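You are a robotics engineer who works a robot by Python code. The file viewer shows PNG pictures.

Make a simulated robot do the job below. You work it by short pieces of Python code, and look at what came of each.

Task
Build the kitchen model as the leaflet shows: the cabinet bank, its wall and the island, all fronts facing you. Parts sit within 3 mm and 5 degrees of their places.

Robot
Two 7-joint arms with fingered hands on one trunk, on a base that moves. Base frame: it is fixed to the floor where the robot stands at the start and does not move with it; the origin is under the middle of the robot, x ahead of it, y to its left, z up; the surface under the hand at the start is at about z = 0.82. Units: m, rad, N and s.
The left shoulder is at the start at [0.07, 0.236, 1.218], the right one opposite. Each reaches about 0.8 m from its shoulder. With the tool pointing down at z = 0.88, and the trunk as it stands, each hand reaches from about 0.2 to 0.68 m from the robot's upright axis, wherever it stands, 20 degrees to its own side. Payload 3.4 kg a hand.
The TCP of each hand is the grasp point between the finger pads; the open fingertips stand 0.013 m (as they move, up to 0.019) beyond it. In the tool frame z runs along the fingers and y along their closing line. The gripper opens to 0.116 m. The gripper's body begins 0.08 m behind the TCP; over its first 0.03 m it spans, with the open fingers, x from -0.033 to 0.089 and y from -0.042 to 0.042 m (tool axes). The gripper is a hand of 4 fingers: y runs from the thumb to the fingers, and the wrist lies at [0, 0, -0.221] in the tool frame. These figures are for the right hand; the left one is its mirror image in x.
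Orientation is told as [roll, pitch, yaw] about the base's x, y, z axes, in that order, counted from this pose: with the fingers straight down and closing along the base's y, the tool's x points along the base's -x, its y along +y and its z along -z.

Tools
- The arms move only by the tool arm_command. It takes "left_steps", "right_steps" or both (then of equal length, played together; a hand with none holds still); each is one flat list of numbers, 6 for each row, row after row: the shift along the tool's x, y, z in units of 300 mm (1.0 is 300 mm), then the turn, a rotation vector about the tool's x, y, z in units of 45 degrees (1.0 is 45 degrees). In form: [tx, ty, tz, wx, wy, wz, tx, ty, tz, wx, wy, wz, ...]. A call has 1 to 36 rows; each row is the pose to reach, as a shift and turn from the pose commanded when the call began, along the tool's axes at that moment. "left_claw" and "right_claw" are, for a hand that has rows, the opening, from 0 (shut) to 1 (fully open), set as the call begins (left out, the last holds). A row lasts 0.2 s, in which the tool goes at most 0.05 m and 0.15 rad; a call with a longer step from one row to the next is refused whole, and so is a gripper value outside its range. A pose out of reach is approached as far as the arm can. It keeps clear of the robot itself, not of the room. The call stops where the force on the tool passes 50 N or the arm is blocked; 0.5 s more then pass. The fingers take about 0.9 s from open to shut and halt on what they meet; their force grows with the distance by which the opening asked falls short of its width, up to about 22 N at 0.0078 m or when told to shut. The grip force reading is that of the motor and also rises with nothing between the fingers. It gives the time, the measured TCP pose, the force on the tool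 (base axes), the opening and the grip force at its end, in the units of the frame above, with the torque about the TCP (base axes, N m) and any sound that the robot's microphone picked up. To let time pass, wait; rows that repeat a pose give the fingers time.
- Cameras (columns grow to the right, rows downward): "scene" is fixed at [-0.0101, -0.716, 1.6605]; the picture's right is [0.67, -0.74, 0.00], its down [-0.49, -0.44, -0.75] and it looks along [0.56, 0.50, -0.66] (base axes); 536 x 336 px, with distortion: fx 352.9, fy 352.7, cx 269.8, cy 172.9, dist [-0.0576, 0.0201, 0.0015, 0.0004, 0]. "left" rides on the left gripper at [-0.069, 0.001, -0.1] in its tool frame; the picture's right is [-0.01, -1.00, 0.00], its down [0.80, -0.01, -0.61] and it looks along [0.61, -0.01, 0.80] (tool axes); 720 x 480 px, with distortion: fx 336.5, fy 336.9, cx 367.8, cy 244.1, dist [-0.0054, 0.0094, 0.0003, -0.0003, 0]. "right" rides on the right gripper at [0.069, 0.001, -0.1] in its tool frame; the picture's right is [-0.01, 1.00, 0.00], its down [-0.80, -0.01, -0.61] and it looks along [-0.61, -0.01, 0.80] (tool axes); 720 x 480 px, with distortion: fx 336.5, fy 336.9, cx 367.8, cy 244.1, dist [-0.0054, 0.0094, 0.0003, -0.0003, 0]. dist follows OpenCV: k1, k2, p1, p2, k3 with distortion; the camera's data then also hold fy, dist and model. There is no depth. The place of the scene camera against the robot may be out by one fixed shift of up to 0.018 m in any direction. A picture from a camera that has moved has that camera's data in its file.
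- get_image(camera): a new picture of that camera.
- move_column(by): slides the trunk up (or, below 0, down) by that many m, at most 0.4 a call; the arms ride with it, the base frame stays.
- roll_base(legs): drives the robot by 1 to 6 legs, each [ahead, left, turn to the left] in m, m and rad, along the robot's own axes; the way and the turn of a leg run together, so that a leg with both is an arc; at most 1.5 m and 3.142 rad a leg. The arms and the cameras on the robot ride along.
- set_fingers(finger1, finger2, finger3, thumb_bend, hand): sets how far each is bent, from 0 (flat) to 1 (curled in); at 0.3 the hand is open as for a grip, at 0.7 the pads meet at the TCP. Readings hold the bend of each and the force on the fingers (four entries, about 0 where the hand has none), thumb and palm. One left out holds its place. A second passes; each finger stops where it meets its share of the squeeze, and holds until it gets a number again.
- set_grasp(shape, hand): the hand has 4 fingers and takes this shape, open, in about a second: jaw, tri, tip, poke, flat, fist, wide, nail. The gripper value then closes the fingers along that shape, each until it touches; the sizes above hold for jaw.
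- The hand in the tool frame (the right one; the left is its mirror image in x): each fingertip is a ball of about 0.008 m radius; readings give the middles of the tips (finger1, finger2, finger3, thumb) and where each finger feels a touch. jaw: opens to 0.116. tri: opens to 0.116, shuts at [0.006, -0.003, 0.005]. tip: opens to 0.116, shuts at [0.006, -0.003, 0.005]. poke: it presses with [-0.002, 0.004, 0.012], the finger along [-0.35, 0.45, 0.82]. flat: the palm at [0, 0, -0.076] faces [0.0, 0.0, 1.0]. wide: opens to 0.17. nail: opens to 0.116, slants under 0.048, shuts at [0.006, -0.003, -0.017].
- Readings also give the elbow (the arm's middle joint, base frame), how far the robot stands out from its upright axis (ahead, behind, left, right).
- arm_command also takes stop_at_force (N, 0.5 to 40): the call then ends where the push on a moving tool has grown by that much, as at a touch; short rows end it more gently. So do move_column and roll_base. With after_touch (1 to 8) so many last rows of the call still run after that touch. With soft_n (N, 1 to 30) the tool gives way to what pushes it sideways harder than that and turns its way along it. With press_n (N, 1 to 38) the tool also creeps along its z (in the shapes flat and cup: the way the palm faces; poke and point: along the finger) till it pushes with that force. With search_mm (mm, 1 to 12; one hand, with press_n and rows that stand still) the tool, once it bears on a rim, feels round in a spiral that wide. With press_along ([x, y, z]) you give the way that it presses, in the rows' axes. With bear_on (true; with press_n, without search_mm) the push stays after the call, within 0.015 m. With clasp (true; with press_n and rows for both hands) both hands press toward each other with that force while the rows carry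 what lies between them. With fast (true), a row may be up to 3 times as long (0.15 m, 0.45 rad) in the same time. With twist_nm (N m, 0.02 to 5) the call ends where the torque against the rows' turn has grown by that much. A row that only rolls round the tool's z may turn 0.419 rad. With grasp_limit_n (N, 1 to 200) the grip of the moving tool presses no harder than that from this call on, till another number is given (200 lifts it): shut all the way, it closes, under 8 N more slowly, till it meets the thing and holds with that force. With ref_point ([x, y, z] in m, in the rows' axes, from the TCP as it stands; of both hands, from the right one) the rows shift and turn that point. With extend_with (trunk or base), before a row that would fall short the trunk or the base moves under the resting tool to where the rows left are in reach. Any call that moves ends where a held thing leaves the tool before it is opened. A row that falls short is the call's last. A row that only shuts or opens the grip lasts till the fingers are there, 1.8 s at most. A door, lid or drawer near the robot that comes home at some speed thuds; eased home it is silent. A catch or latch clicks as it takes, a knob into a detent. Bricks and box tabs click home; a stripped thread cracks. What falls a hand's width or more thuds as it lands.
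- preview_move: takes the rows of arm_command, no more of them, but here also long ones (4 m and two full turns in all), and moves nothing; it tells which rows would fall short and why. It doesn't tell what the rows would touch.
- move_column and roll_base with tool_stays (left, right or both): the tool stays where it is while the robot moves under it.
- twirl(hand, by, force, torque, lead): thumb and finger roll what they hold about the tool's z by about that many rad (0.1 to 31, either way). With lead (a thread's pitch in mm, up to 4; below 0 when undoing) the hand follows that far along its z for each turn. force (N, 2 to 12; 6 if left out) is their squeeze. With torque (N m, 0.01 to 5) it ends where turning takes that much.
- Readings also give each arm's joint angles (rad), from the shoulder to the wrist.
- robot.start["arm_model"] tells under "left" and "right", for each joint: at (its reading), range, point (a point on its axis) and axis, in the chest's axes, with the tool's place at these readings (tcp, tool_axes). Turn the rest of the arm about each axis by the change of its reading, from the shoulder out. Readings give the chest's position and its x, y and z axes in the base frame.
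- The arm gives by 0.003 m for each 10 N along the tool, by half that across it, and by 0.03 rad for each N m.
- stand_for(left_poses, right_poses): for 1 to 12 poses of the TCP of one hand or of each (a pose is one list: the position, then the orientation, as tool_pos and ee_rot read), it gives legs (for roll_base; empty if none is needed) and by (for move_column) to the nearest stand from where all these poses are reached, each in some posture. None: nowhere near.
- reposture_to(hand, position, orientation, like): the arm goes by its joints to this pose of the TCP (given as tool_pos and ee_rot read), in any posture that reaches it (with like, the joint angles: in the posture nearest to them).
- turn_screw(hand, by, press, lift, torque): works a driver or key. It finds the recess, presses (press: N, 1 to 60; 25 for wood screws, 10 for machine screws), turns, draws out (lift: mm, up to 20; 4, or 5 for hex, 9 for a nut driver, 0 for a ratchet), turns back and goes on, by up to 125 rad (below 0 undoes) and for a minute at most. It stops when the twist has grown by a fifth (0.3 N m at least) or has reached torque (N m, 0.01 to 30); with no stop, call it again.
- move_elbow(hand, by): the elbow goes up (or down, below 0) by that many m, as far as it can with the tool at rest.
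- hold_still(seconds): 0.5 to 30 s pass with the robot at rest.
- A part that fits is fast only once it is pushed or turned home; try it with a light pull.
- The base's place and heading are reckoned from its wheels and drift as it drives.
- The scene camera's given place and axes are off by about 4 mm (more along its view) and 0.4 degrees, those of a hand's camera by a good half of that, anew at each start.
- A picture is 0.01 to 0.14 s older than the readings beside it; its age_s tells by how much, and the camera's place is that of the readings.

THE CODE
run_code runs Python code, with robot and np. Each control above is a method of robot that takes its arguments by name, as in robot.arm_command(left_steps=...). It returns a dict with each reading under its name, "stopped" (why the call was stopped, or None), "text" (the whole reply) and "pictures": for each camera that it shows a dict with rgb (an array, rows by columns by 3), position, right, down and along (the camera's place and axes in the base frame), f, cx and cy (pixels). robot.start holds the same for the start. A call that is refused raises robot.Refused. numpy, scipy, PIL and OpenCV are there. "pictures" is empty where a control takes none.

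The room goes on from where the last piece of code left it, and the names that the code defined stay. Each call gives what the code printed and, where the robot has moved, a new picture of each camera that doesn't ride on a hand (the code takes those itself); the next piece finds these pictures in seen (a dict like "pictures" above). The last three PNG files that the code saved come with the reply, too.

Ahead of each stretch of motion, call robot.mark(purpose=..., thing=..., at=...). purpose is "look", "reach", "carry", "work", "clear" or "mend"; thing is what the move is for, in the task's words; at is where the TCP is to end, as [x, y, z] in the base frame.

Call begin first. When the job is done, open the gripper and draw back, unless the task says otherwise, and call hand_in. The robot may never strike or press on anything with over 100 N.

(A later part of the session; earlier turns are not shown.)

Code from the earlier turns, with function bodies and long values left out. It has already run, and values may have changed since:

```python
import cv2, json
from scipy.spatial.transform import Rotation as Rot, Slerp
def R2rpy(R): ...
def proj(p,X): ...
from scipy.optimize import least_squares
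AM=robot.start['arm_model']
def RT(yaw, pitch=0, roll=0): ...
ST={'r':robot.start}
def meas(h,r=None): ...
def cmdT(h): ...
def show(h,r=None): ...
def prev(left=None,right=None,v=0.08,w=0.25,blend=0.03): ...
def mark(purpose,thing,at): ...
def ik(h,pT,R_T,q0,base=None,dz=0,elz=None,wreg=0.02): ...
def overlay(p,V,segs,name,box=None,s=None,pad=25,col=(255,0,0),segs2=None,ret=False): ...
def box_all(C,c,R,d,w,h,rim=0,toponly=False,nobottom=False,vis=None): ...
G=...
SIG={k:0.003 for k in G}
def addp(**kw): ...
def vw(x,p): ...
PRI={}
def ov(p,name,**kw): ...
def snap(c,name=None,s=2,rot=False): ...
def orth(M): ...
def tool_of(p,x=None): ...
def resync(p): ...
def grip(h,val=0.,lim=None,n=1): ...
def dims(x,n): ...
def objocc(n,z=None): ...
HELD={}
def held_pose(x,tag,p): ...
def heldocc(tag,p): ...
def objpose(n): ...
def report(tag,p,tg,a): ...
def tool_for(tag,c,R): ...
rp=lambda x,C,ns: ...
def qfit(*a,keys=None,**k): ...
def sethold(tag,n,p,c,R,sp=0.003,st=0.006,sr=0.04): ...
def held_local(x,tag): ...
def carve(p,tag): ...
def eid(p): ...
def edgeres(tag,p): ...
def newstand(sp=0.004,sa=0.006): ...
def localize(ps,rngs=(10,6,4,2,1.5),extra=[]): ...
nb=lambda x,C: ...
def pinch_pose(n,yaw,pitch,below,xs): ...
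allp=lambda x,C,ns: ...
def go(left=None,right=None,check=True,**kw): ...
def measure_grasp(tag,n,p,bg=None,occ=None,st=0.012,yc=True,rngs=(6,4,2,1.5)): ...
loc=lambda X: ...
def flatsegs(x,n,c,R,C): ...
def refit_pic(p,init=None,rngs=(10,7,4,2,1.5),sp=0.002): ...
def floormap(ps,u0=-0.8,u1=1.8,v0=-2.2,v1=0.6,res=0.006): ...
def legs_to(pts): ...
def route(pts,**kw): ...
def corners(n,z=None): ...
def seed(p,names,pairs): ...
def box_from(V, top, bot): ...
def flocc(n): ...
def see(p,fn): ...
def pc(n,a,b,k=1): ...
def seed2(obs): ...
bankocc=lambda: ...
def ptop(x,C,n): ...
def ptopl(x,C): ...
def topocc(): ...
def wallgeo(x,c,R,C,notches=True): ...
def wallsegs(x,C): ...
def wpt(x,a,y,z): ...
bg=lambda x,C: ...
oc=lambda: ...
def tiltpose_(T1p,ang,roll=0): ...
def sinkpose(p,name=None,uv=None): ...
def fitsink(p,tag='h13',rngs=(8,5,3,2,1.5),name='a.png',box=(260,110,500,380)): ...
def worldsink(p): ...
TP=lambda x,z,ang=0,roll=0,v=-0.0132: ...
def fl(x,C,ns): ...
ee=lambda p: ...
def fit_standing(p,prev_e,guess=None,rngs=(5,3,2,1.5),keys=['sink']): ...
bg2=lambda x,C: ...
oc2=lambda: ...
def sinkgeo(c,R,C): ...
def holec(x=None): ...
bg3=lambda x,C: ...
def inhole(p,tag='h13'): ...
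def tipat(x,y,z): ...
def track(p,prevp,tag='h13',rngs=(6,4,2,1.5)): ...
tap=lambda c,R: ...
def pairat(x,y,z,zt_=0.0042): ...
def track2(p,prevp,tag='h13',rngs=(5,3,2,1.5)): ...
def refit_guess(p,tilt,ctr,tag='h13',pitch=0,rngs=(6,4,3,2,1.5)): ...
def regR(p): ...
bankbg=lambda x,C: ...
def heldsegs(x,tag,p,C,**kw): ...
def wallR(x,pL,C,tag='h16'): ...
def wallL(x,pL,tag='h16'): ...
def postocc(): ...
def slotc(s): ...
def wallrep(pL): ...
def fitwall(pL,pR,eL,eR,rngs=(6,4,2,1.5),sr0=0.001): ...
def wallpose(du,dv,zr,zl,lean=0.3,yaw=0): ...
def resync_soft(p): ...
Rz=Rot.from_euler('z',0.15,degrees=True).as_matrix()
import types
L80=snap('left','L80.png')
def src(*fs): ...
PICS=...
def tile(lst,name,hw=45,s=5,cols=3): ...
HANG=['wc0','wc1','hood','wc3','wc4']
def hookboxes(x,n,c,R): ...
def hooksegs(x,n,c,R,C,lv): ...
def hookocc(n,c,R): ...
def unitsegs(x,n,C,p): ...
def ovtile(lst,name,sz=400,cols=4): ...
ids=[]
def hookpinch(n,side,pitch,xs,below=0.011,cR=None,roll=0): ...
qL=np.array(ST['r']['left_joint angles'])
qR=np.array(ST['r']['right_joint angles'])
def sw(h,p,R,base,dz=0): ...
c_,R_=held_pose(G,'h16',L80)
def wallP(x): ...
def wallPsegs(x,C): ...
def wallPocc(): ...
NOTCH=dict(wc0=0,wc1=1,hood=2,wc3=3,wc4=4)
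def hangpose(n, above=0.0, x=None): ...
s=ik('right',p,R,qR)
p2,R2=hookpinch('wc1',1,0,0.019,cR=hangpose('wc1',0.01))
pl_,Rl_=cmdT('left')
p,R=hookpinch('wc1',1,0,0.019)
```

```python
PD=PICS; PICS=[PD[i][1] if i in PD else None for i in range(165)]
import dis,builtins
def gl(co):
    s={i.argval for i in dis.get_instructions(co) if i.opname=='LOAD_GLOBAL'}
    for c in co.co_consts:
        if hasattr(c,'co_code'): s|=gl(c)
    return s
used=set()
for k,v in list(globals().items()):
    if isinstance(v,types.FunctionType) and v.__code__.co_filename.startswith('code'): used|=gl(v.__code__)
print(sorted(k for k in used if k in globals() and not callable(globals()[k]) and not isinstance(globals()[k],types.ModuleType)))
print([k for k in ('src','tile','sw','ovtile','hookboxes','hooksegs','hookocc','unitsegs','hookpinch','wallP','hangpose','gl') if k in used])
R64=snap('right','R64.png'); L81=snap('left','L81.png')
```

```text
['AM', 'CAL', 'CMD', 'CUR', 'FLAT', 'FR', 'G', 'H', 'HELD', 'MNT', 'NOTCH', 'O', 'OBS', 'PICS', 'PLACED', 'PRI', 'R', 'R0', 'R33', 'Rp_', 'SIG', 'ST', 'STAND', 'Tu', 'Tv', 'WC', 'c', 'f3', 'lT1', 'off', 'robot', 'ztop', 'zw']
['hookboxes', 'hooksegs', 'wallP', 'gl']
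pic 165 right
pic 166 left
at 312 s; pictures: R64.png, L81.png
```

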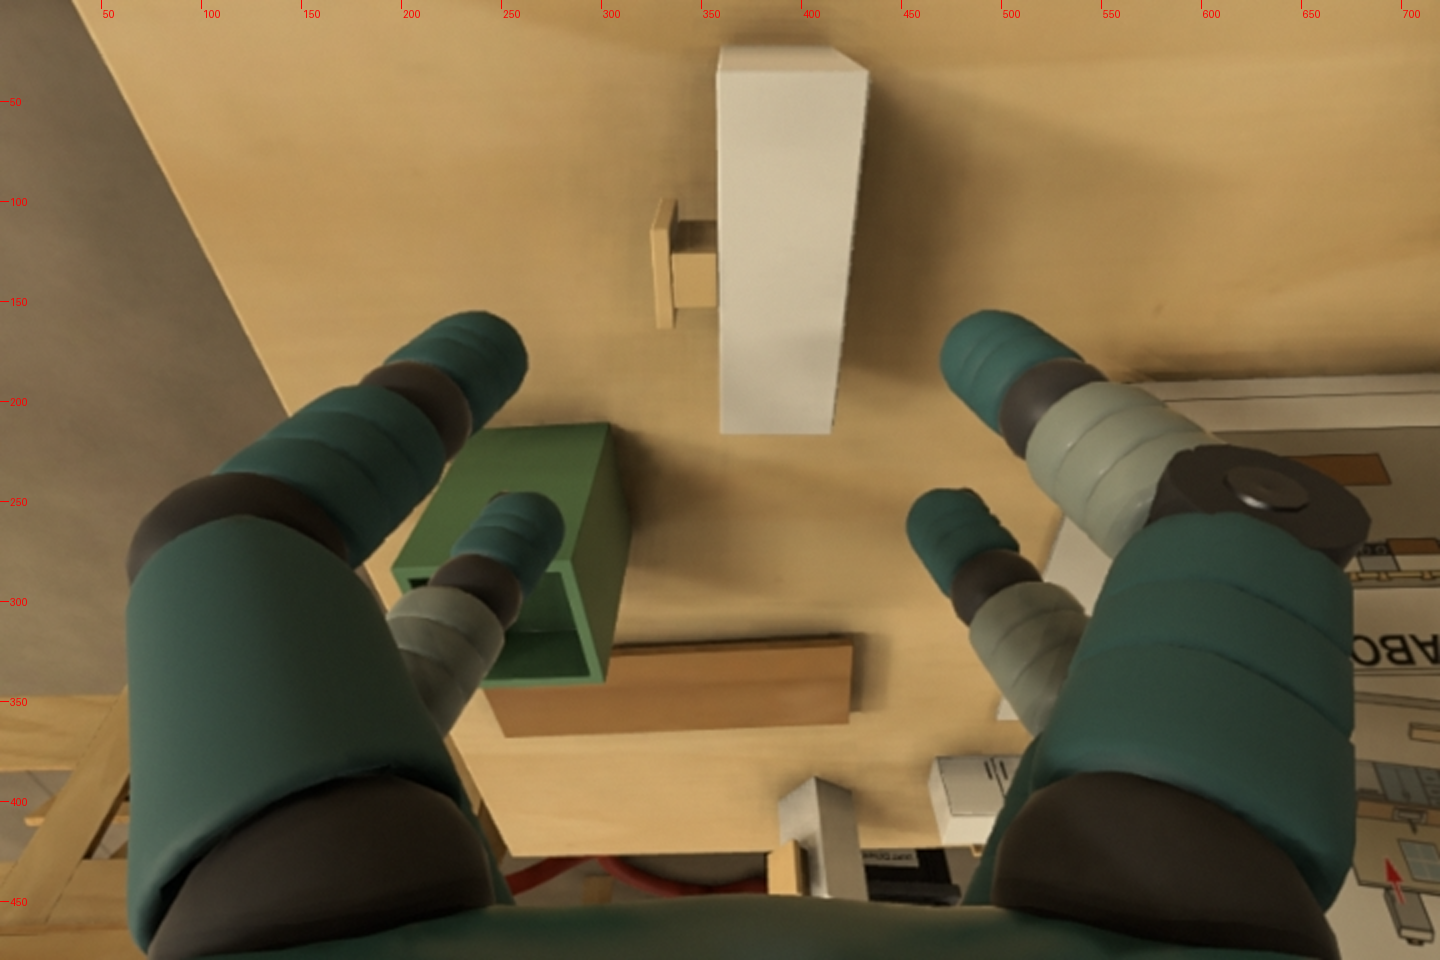

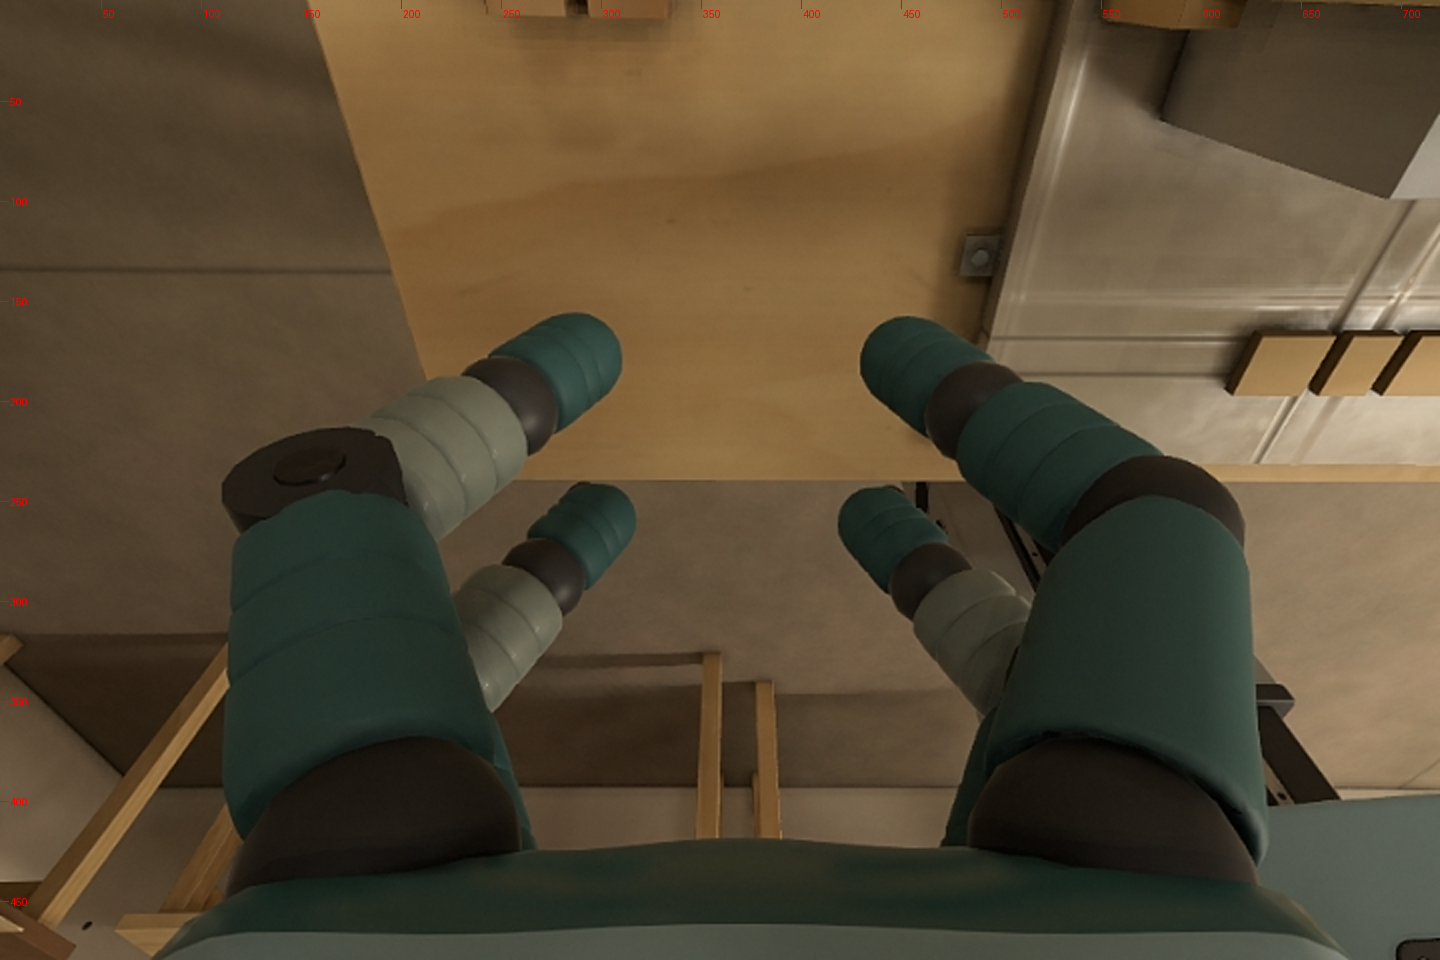

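```python
def hooksegs(x,n,c,R,C,lv):
    nk,pl=hookboxes(x,n,c,R); S=[]
    b,d,w,h=nk; P_=lambda a,y,z:b+R@np.array([a,y,z])
    S+=[(P_(-d/2,s*w/2,h),P_(d/2,s*w/2,h)) for s in (1,-1)]
    S+=[(P_(-d/2,s*w/2,0),P_(d/2,s*w/2,0)) for s in (1,-1) if s*lv[1]>0.02]
    b,d,w,h=pl
    S+=box_all(C,b,R,d,w,h,vis=lv-np.array([dims(G,n)[0]/2+0.0117,0,0]))
    return S
G['hk_nh']=0.017
see(R64,lambda x,C:unitsegs(x,'wc1',C,R64)+rp(x,C,['green1'])+fl(x,C,['topi'])); R64['occ']=lambda:[objocc('wc1'),objocc('green1')]+hookocc('wc1',*objpose('wc1'))[1:]
refit_pic(R64)
qfit(ids+[R64['id']],free=['hk_','wc1']+[f'e{i}_' for i in ids+[R64['id']]],rngs=(3,2,1.5),keys=['hk_','wc1'])
ov(R64,'a.png',box=(300,10,460,230),s=5)
ov(R64,'b.png',box=(315,90,375,175),s=12)
```

```text
n 451 med px 0.31
e [-0.0029, -0.0006, -0.001, -0.0021, 0.0014, -0.0031]
n 2109 med px 0.16 wc1_u=0.6377(0.2) wc1_v=-0.2921(0.1) wc1_a=-92.50deg(0.06) wc1_w=0.0775(0.1) wc1_d=0.0279(0.1) wc1_h=0.0618(0.2) hk_nw=0.0119(0.1) hk_nd=0.0105(0.0) hk_nt=0.0001(0.1) hk_nh=0.0203(0.6) hk_pw=0.0218(0.1) hk_pt=0.0035(0.1) hk_top=0.0002(0.1) hk_ph=0.0247(0.7)
at 312 s; pictures: a.png, b.png
```

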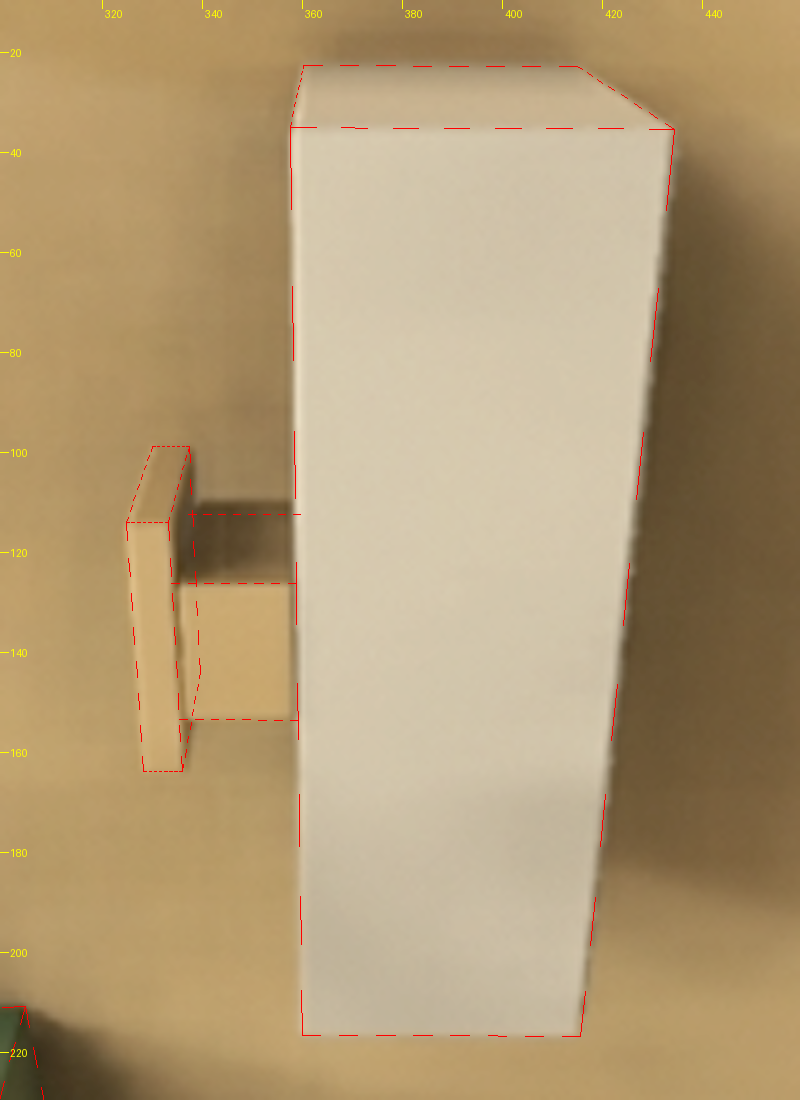

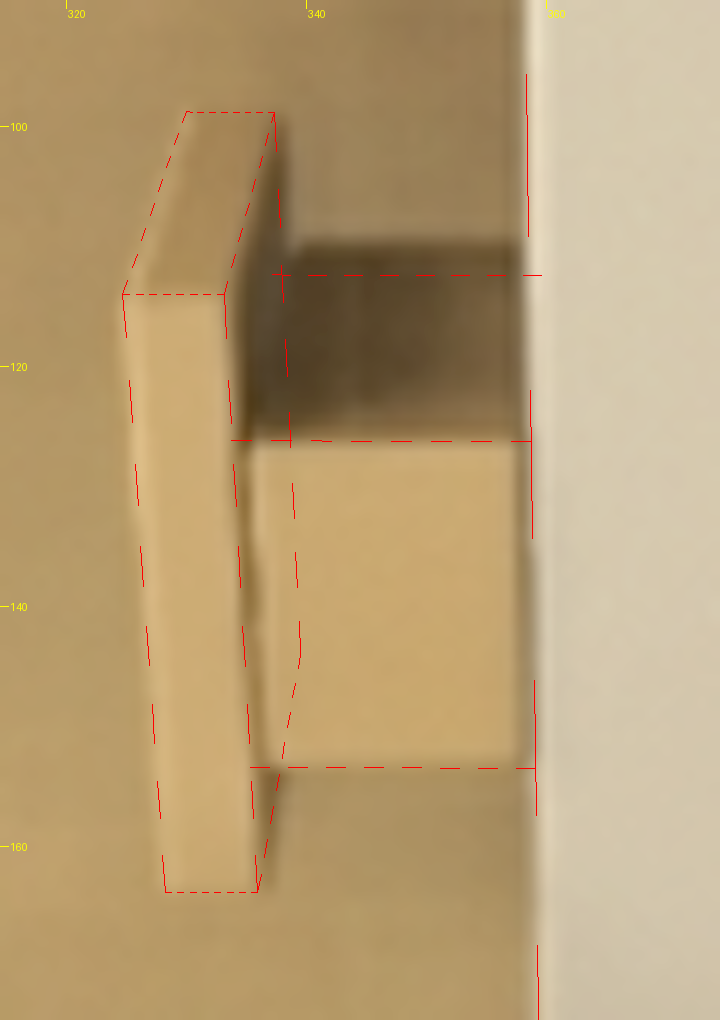

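```python
G['hk_nh']=0.0247
resync(R64)
pg,Rg=hookpinch('wc1',1,0,0.019,below=0.012)
go(right=[(pg,Rg)],v=0.025,hold=1,grasp_limit_n=15)
R65=snap('right')
see(R65,lambda x,C:unitsegs(x,'wc1',C,R65)+rp(x,C,['green1'])+fl(x,C,['topi'])); R65['occ']=R64['occ']
refit_pic(R65,init=ee(R64),rngs=(6,4,2,1.5))
t_,Rt_=tool_of(R65); print('tool minus wanted',((t_-pg)*1000).round(1),np.degrees(Rot.from_matrix(Rg.T@Rt_).as_rotvec()).round(2))
ov(R65,'a.png',box=(150,0,600,350),s=3)
```

```text
tool by camera [ 0.6545 -0.3045  0.9275] [-0.26  0.28 -2.1 ]
NOTE ["right joints allow a turn about the tool's z of: [4.363, -1.571]"]
right T [ 0.6573 -0.2968  0.8743] rpy [-0.1 -0.3 -2.5] F [-0.1 -0.4  0.5] Tq [ 0.   -0.03 -0.01] open 0.0698 gf 0.1 q [1.133, 1.393, -1.478, 1.501, 1.515, -1.222, -1.405] stop None
pic 167 right
n 399 med px 0.28
e [-0.0027, -0.0007, -0.0009, -0.0016, -0.0005, -0.0001]
tool minus wanted [-1.4 -0.1 -0.2] [-0.04 -0.21  0.1 ]
at 313 s; pictures: scene, a.png
```

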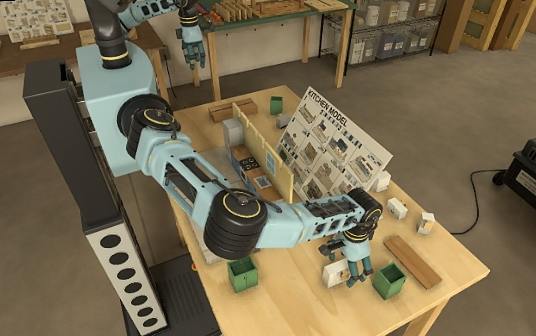

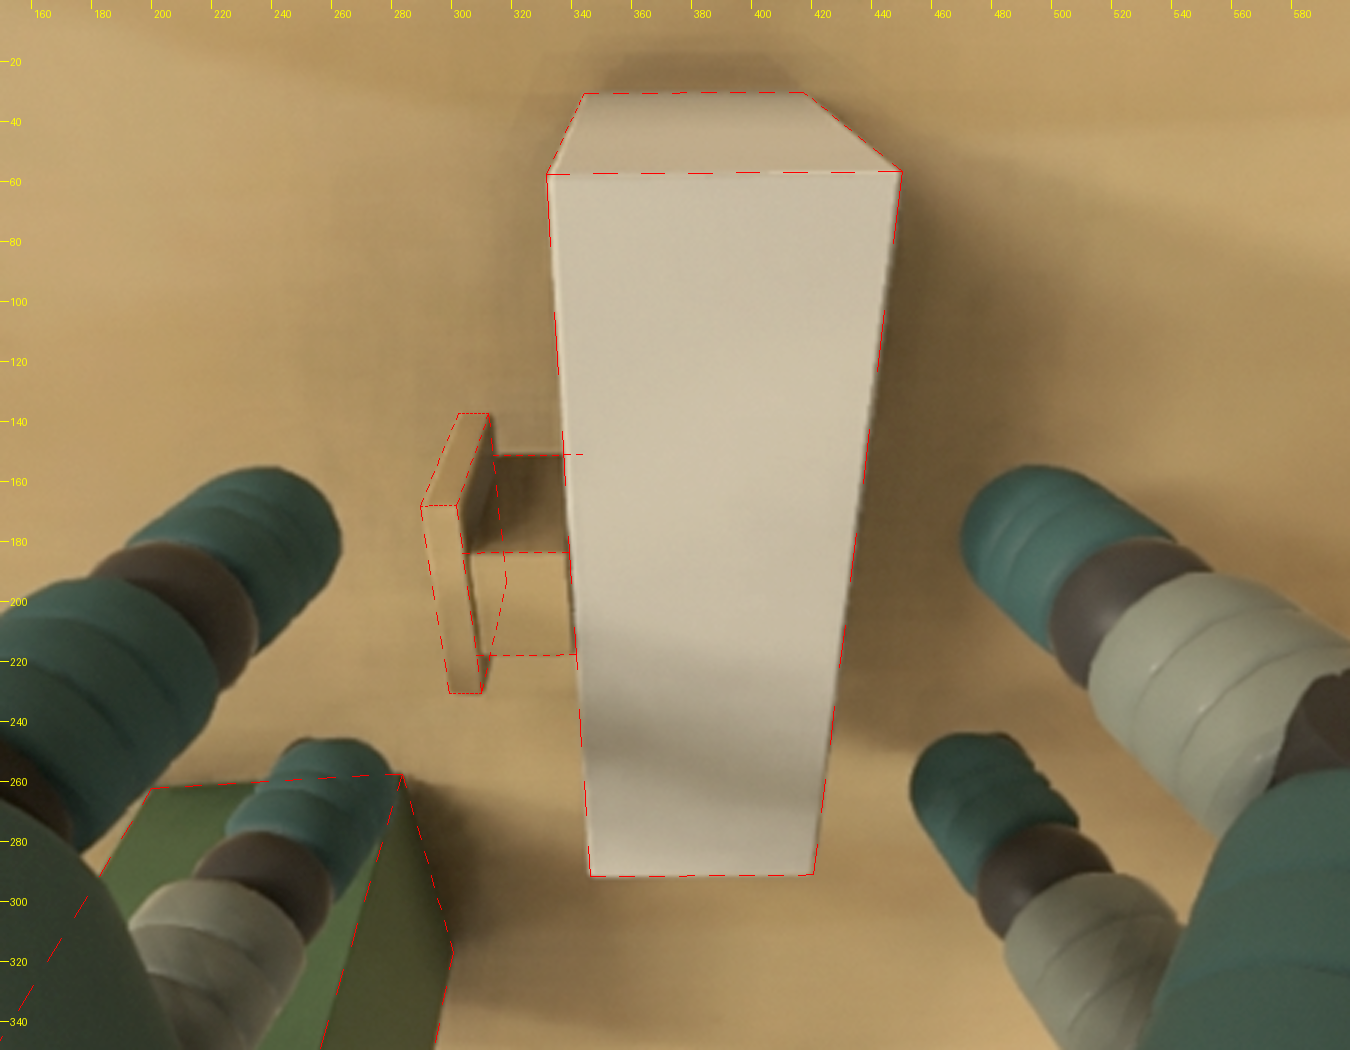

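```python
def fing(h,**kw):
    r=robot.set_fingers(hand=h,**kw); ST['r']=r; show(h)
    print('bend',r[h+'_bend'],'tips',r[h+'_fingertips'],'ff',r[h+'_finger forces']); return r
print(ST['r']['right_bend'])
fing('right',finger1=0.6,thumb_bend=0.6)
R66=snap('right','R66.png')
```

```text
[0.46, 0.46, 0.46, 0.45]
right T [ 0.6569 -0.2971  0.8744] rpy [-0.1 -0.3 -2.5] F [ 0.1 -0.4  0.1] Tq [-0.    0.03 -0.02] open 0.0387 gf 6.3 q [1.133, 1.395, -1.478, 1.503, 1.515, -1.222, -1.405] stop None
bend [0.54, 0.46, 0.46, 0.6] tips [[0.0189, 0.0318, 0.0057], [-0.0178, 0.0425, 0.0048], [-0.0195, -0.0419, 0.0046], [0.0179, -0.0226, 0.0046]] ff [6.1, 0.0, 0.1, 0.0, 6.6, 0.0]
pic 168 right
at 314 s; pictures: scene, R66.png
```

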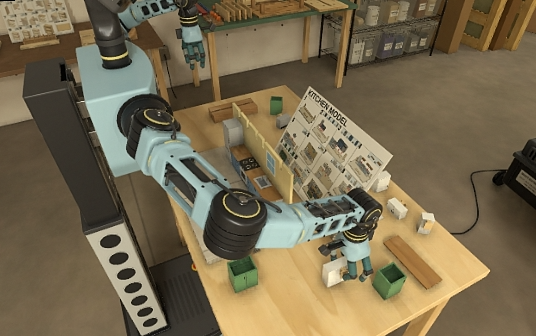

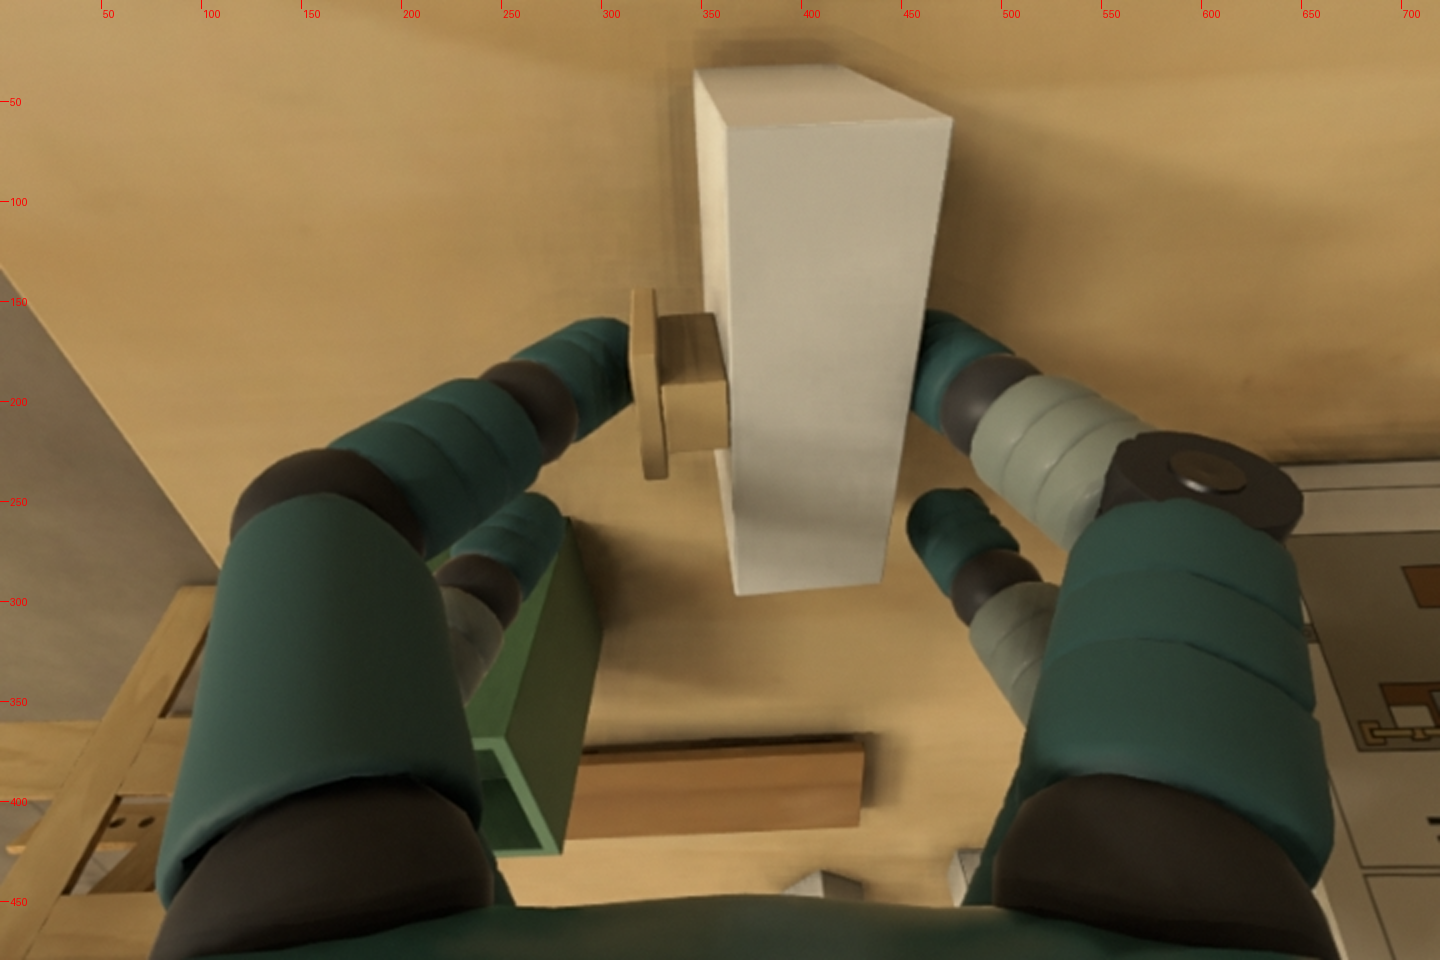

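```python
_hs3=heldsegs
def heldsegs(x,tag,p,C,**kw):
    n=HELD[tag][0]
    if n not in HANG: return _hs3(x,tag,p,C,**kw)
    c,R=held_pose(x,tag,p); c0,Rr=held_pose(G,tag,p); lv=Rr.T@(vw(G,p)['position']-c0)
    return box_all(C,c,R,*dims(x,n),vis=lv)+hooksegs(x,n,c,R,C,lv)
def heldoccs(tag,p):
    n=HELD[tag][0]; return [heldocc(tag,p)]+hookocc(n,*held_pose(G,tag,p))
def carve2(p,tag):
    carve(p,tag); V=vw(G,p); m=np.zeros(p['mask'].shape,np.uint8)
    for c,R,hf in heldoccs(tag,p)[1:]:
        q=proj(V,[c+R@(hf*[a,b,d]) for a in (1,-1) for b in (1,-1) for d in (1,-1)])
        cv2.fillConvexPoly(m,cv2.convexHull(np.clip(q,-3000,3000).astype(np.int32)),1)
    p['mask']&=~(cv2.dilate(m,np.ones((7,7),np.uint8))>0)
def seedheld(tag,p,pts):
    # pts: (local point, pixel)
    ks=[f'{tag}_p{i}' for i in range(3)]+[f'{tag}_r{i}' for i in range(3)]; z0=np.array([G[k] for k in ks])
    def f(z):
        x=dict(G); x.update(zip(ks,z)); c,R=held_pose(x,tag,p); V=vw(G,p)
        return np.r_[np.concatenate([proj(V,(c+R@np.array(X))[None])[0]-uv for X,uv in pts]),(z-z0)[:3]*50,(z-z0)[3:]*2]
    s=least_squares(f,z0); G.update(zip(ks,s.x)); print('seed res',s.fun[:-6].round(1))
def fitheld(tag,p,rngs=(4,2,1.5),occ=None):
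    for i in range(3): SIG[f'{tag}_r{i}']=0.05; PRI[f'{tag}_r{i}']=G[f'{tag}_r{i}']; SIG[f'{tag}_p{i}']=0.003
    carve2(p,tag); see(p,lambda x,C:heldsegs(x,tag,p,C)); p['occ']=lambda:heldoccs(tag,p)+(occ() if occ else [])
    qfit([p['id']],free=[tag+'_'],rngs=rngs,keys=[tag]); edgeres(tag,p)
    l,Rl=held_local(G,tag); print('tips in part',[(Rl.T@(np.array(f)-l)*1000).round(1).tolist() for f in p['st'][p['cam']+'_fingertips']])
see(R66,lambda x,C:[])
for i in range(6): G[eid(R66)+str(i)]=ee(R65)[i]
sethold('h17','wc1',R66,*objpose('wc1'))
d_,w_,h_=dims(G,'wc1')
sg=np.sign((objpose('wc1')[1].T@(vw(G,R66)['position']-objpose('wc1')[0]))[1])
seedheld('h17',R66,[([d_/2,sg*w_/2,h_],(364,63)),([-d_/2,sg*w_/2,h_],(476,58.5)),([d_/2,-sg*w_/2,h_],(368.5,297.5)),([-d_/2,-sg*w_/2,h_],(441,291)),([d_/2,sg*w_/2,0],(347,35)),([-d_/2,sg*w_/2,0],(419,32.5))])
fitheld('h17',R66); report('h17',R66,objpose('wc1')[0],G['wc1_a'])
ov(R66,'a.png',box=(250,0,550,330),s=3)
```

```text
seed res [-1.7  0.1  2.   0.2 -0.5 -0.6  0.3 -0.9 -0.2  0.5 -0.1  0.7]
n 187 med px 0.2 h17_p0=0.0173(0.1) h17_r0=-0.0059(1.7) h17_p1=0.0082(0.1) h17_r1=-0.1041(1.7) h17_p2=0.0524(0.1) h17_r2=0.0049(1.2)
edge res [0.6, -0.1, 1.4, 2.0, 0.1, -0.2, -0.2, 0.1, 0.2, 0.4, 0.4, 0.4, 0.7, 0.2, -1.1, 0.3, 1.1, -0.0, 0.3]
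tips in part [[-18.6, -1.9, 48.9], [-28.8, 34.8, 51.3], [55.1, 36.0, 42.7], [35.6, -1.3, 44.3]]
part bottom [ 0.6379 -0.2913  0.8222] minus target [0.2 0.8 1.4] rot [-0.36 -5.96  0.3 ]
at 314 s; pictures: a.png
```

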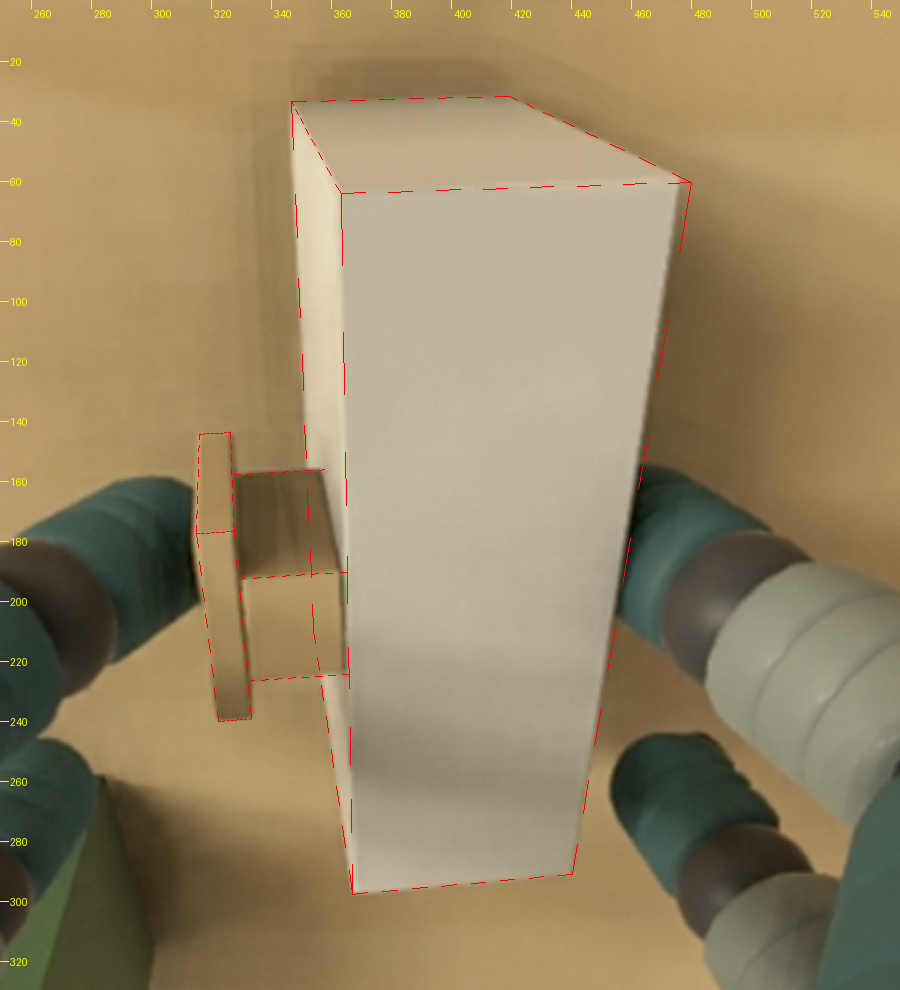

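```python
resync(R66)
cH,RH=hangpose('wc1',0.014)
pT,RTg=tool_for('h17',cH+[-0.007,0,0],RH)
p_,Rq=cmdT('right')
mark('carry','tall two-door wall cabinet',tool_for('h17',*hangpose('wc1',-0.026))[0])
from scipy.spatial.transform import Slerp
def mixR(A,B,t): return Slerp([0,1],Rot.from_matrix([A,B]))(t).as_matrix()
wp=[(p_+[0,0,0.05],Rq),(np.array([0.56,-0.17,1.03]),mixR(Rq,RTg,0.4)),(np.array([0.555,0.14,pT[2]+0.005]),RTg),(pT,RTg)]
go(right=wp,v=0.045,w=0.14,blend=0.04,hold=1)
R67=snap('right','R67.png')
```

```text
tool by camera [ 0.6546 -0.3003  0.8747] [ 0.03 -0.23 -2.61]
STOPPED stopped in row 11 (right hand): the force on the tool passed its limit at 56 N (the readings are from after the stop); the commanded pose is now the measured one
NOTE ["right joints allow a turn about the tool's z of: [4.363, -1.396]", 'stops so far: 1, the hardest at 56 N', 'stopped in row 11 (right hand): the force on the tool passed its limit at 56 N (the readings are from after the stop); the commanded pose is now the measured one']
right T [ 0.5585 -0.0407  1.0443] rpy [ 3.2  2.6 54.2] F [-0.4  0.8  1.4] Tq [ 0.01 -0.19  0.07] open 0.0409 gf 2.6 q [1.445, 1.297, -1.302, 2.342, 1.712, -1.733, -1.457] stop stopped in row 11 (right hand): the force on the tool passed its limit at 56 N (the readings are from after the stop); the commanded pose is now the measured one
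pic 169 right
at 317 s; hardest force stop 56 N; pictures: scene, R67.png
```

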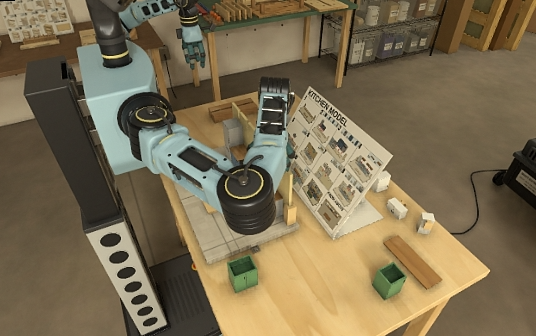

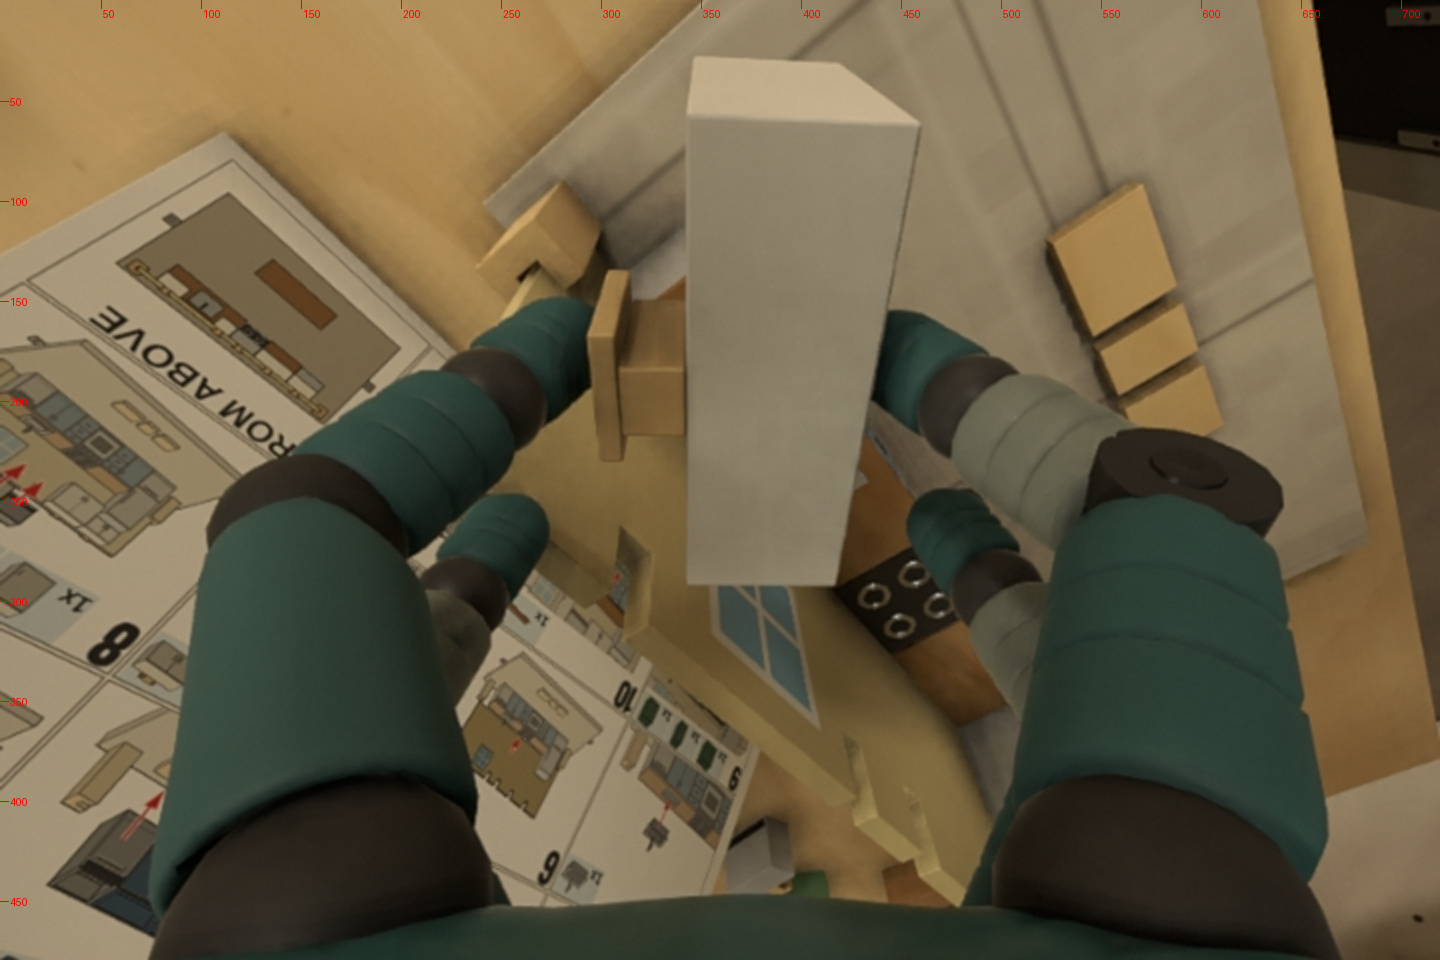

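```python
r=ST['r']; print({k:r[k] for k in r if k.startswith('right_') and any(w in k for w in ('bend','tips','finger f','touch','elbow'))}); print([l for l in r['text'].split('\n') if 'sound' in l or 'hear' in l or 'mic' in l])
t_,Rt_=meas('right')
for f in r['right_fingertips']: print((t_+Rt_@f).round(4))
see(R67,lambda x,C:[])
sethold('h17','wc1',R66,*objpose('wc1'))
seedheld('h17',R67,[([d_/2,sg*w_/2,h_],(344,57.5)),([-d_/2,sg*w_/2,h_],(461,62)),([d_/2,-sg*w_/2,h_],(343.5,291.5)),([-d_/2,-sg*w_/2,h_],(418,292.5)),([d_/2,sg*w_/2,0],(347,28)),([-d_/2,sg*w_/2,0],(419,31.5))])
fitheld('h17',R67)
see(R67,lambda x,C:bankbg(x,C)); R67['occ']=lambda:heldoccs('h17',R67)+oc2()+[wallPocc()]
refit_pic(R67,rngs=(8,5,3,2,1.5))
V=vw(G,R67); overlay(R67,V,bankbg(G,V['position']),'a.png',box=(200,0,700,470),s=3,segs2=wallPsegs(G,V['position']))
```

```text
{'right_bend': [0.57, 0.46, 0.44, 0.57], 'right_finger forces': [1.6, 0.0, 2.9, 0.0, 1.5, 0.1], 'right_fingertips': [[0.0184, 0.0267, 0.0044], [-0.0178, 0.0425, 0.0048], [-0.0196, -0.0451, 0.0043], [0.0207, -0.0284, 0.0055]], 'right_touch': [[0.0194, 0.02, 0.0059], None, [-0.0224, -0.051, 0.0117], [0.0211, -0.0218, 0.0056]], 'right_elbow': [0.2635, -0.424, 1.2242]}
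[]
[ 0.5258 -0.04    1.0422]
[ 0.5342 -0.0014  1.041 ]
[ 0.6061 -0.0513  1.0366]
[ 0.569  -0.0742  1.0382]
seed res [-0.5 -0.2  0.5  0.2  0.3  0.2 -0.3 -0.6 -0.6  0.3  0.6  0.2]
n 306 med px 0.2 h17_p0=0.0183(0.0) h17_r0=-0.0144(0.8) h17_p1=0.0062(0.1) h17_r1=-0.0271(2.1) h17_p2=0.0531(0.1) h17_r2=-0.0484(1.3)
edge res [-0.1, -0.1, 0.2, -0.0, 0.0, 0.0, 0.1, 0.6, -1.2, 0.8, 0.2, 0.0, -0.2, -0.4, 0.1, -0.8, 1.0, None, -0.7]
tips in part [[-19.1, -1.9, 49.2], [-36.5, 33.5, 49.9], [50.9, 39.4, 48.1], [36.0, -1.6, 46.6]]
n 285 med px 0.29
e [-0.0013, 0.0031, 0.0002, -0.0004, -0.0004, -0.0019]
at 317 s; pictures: a.png
```

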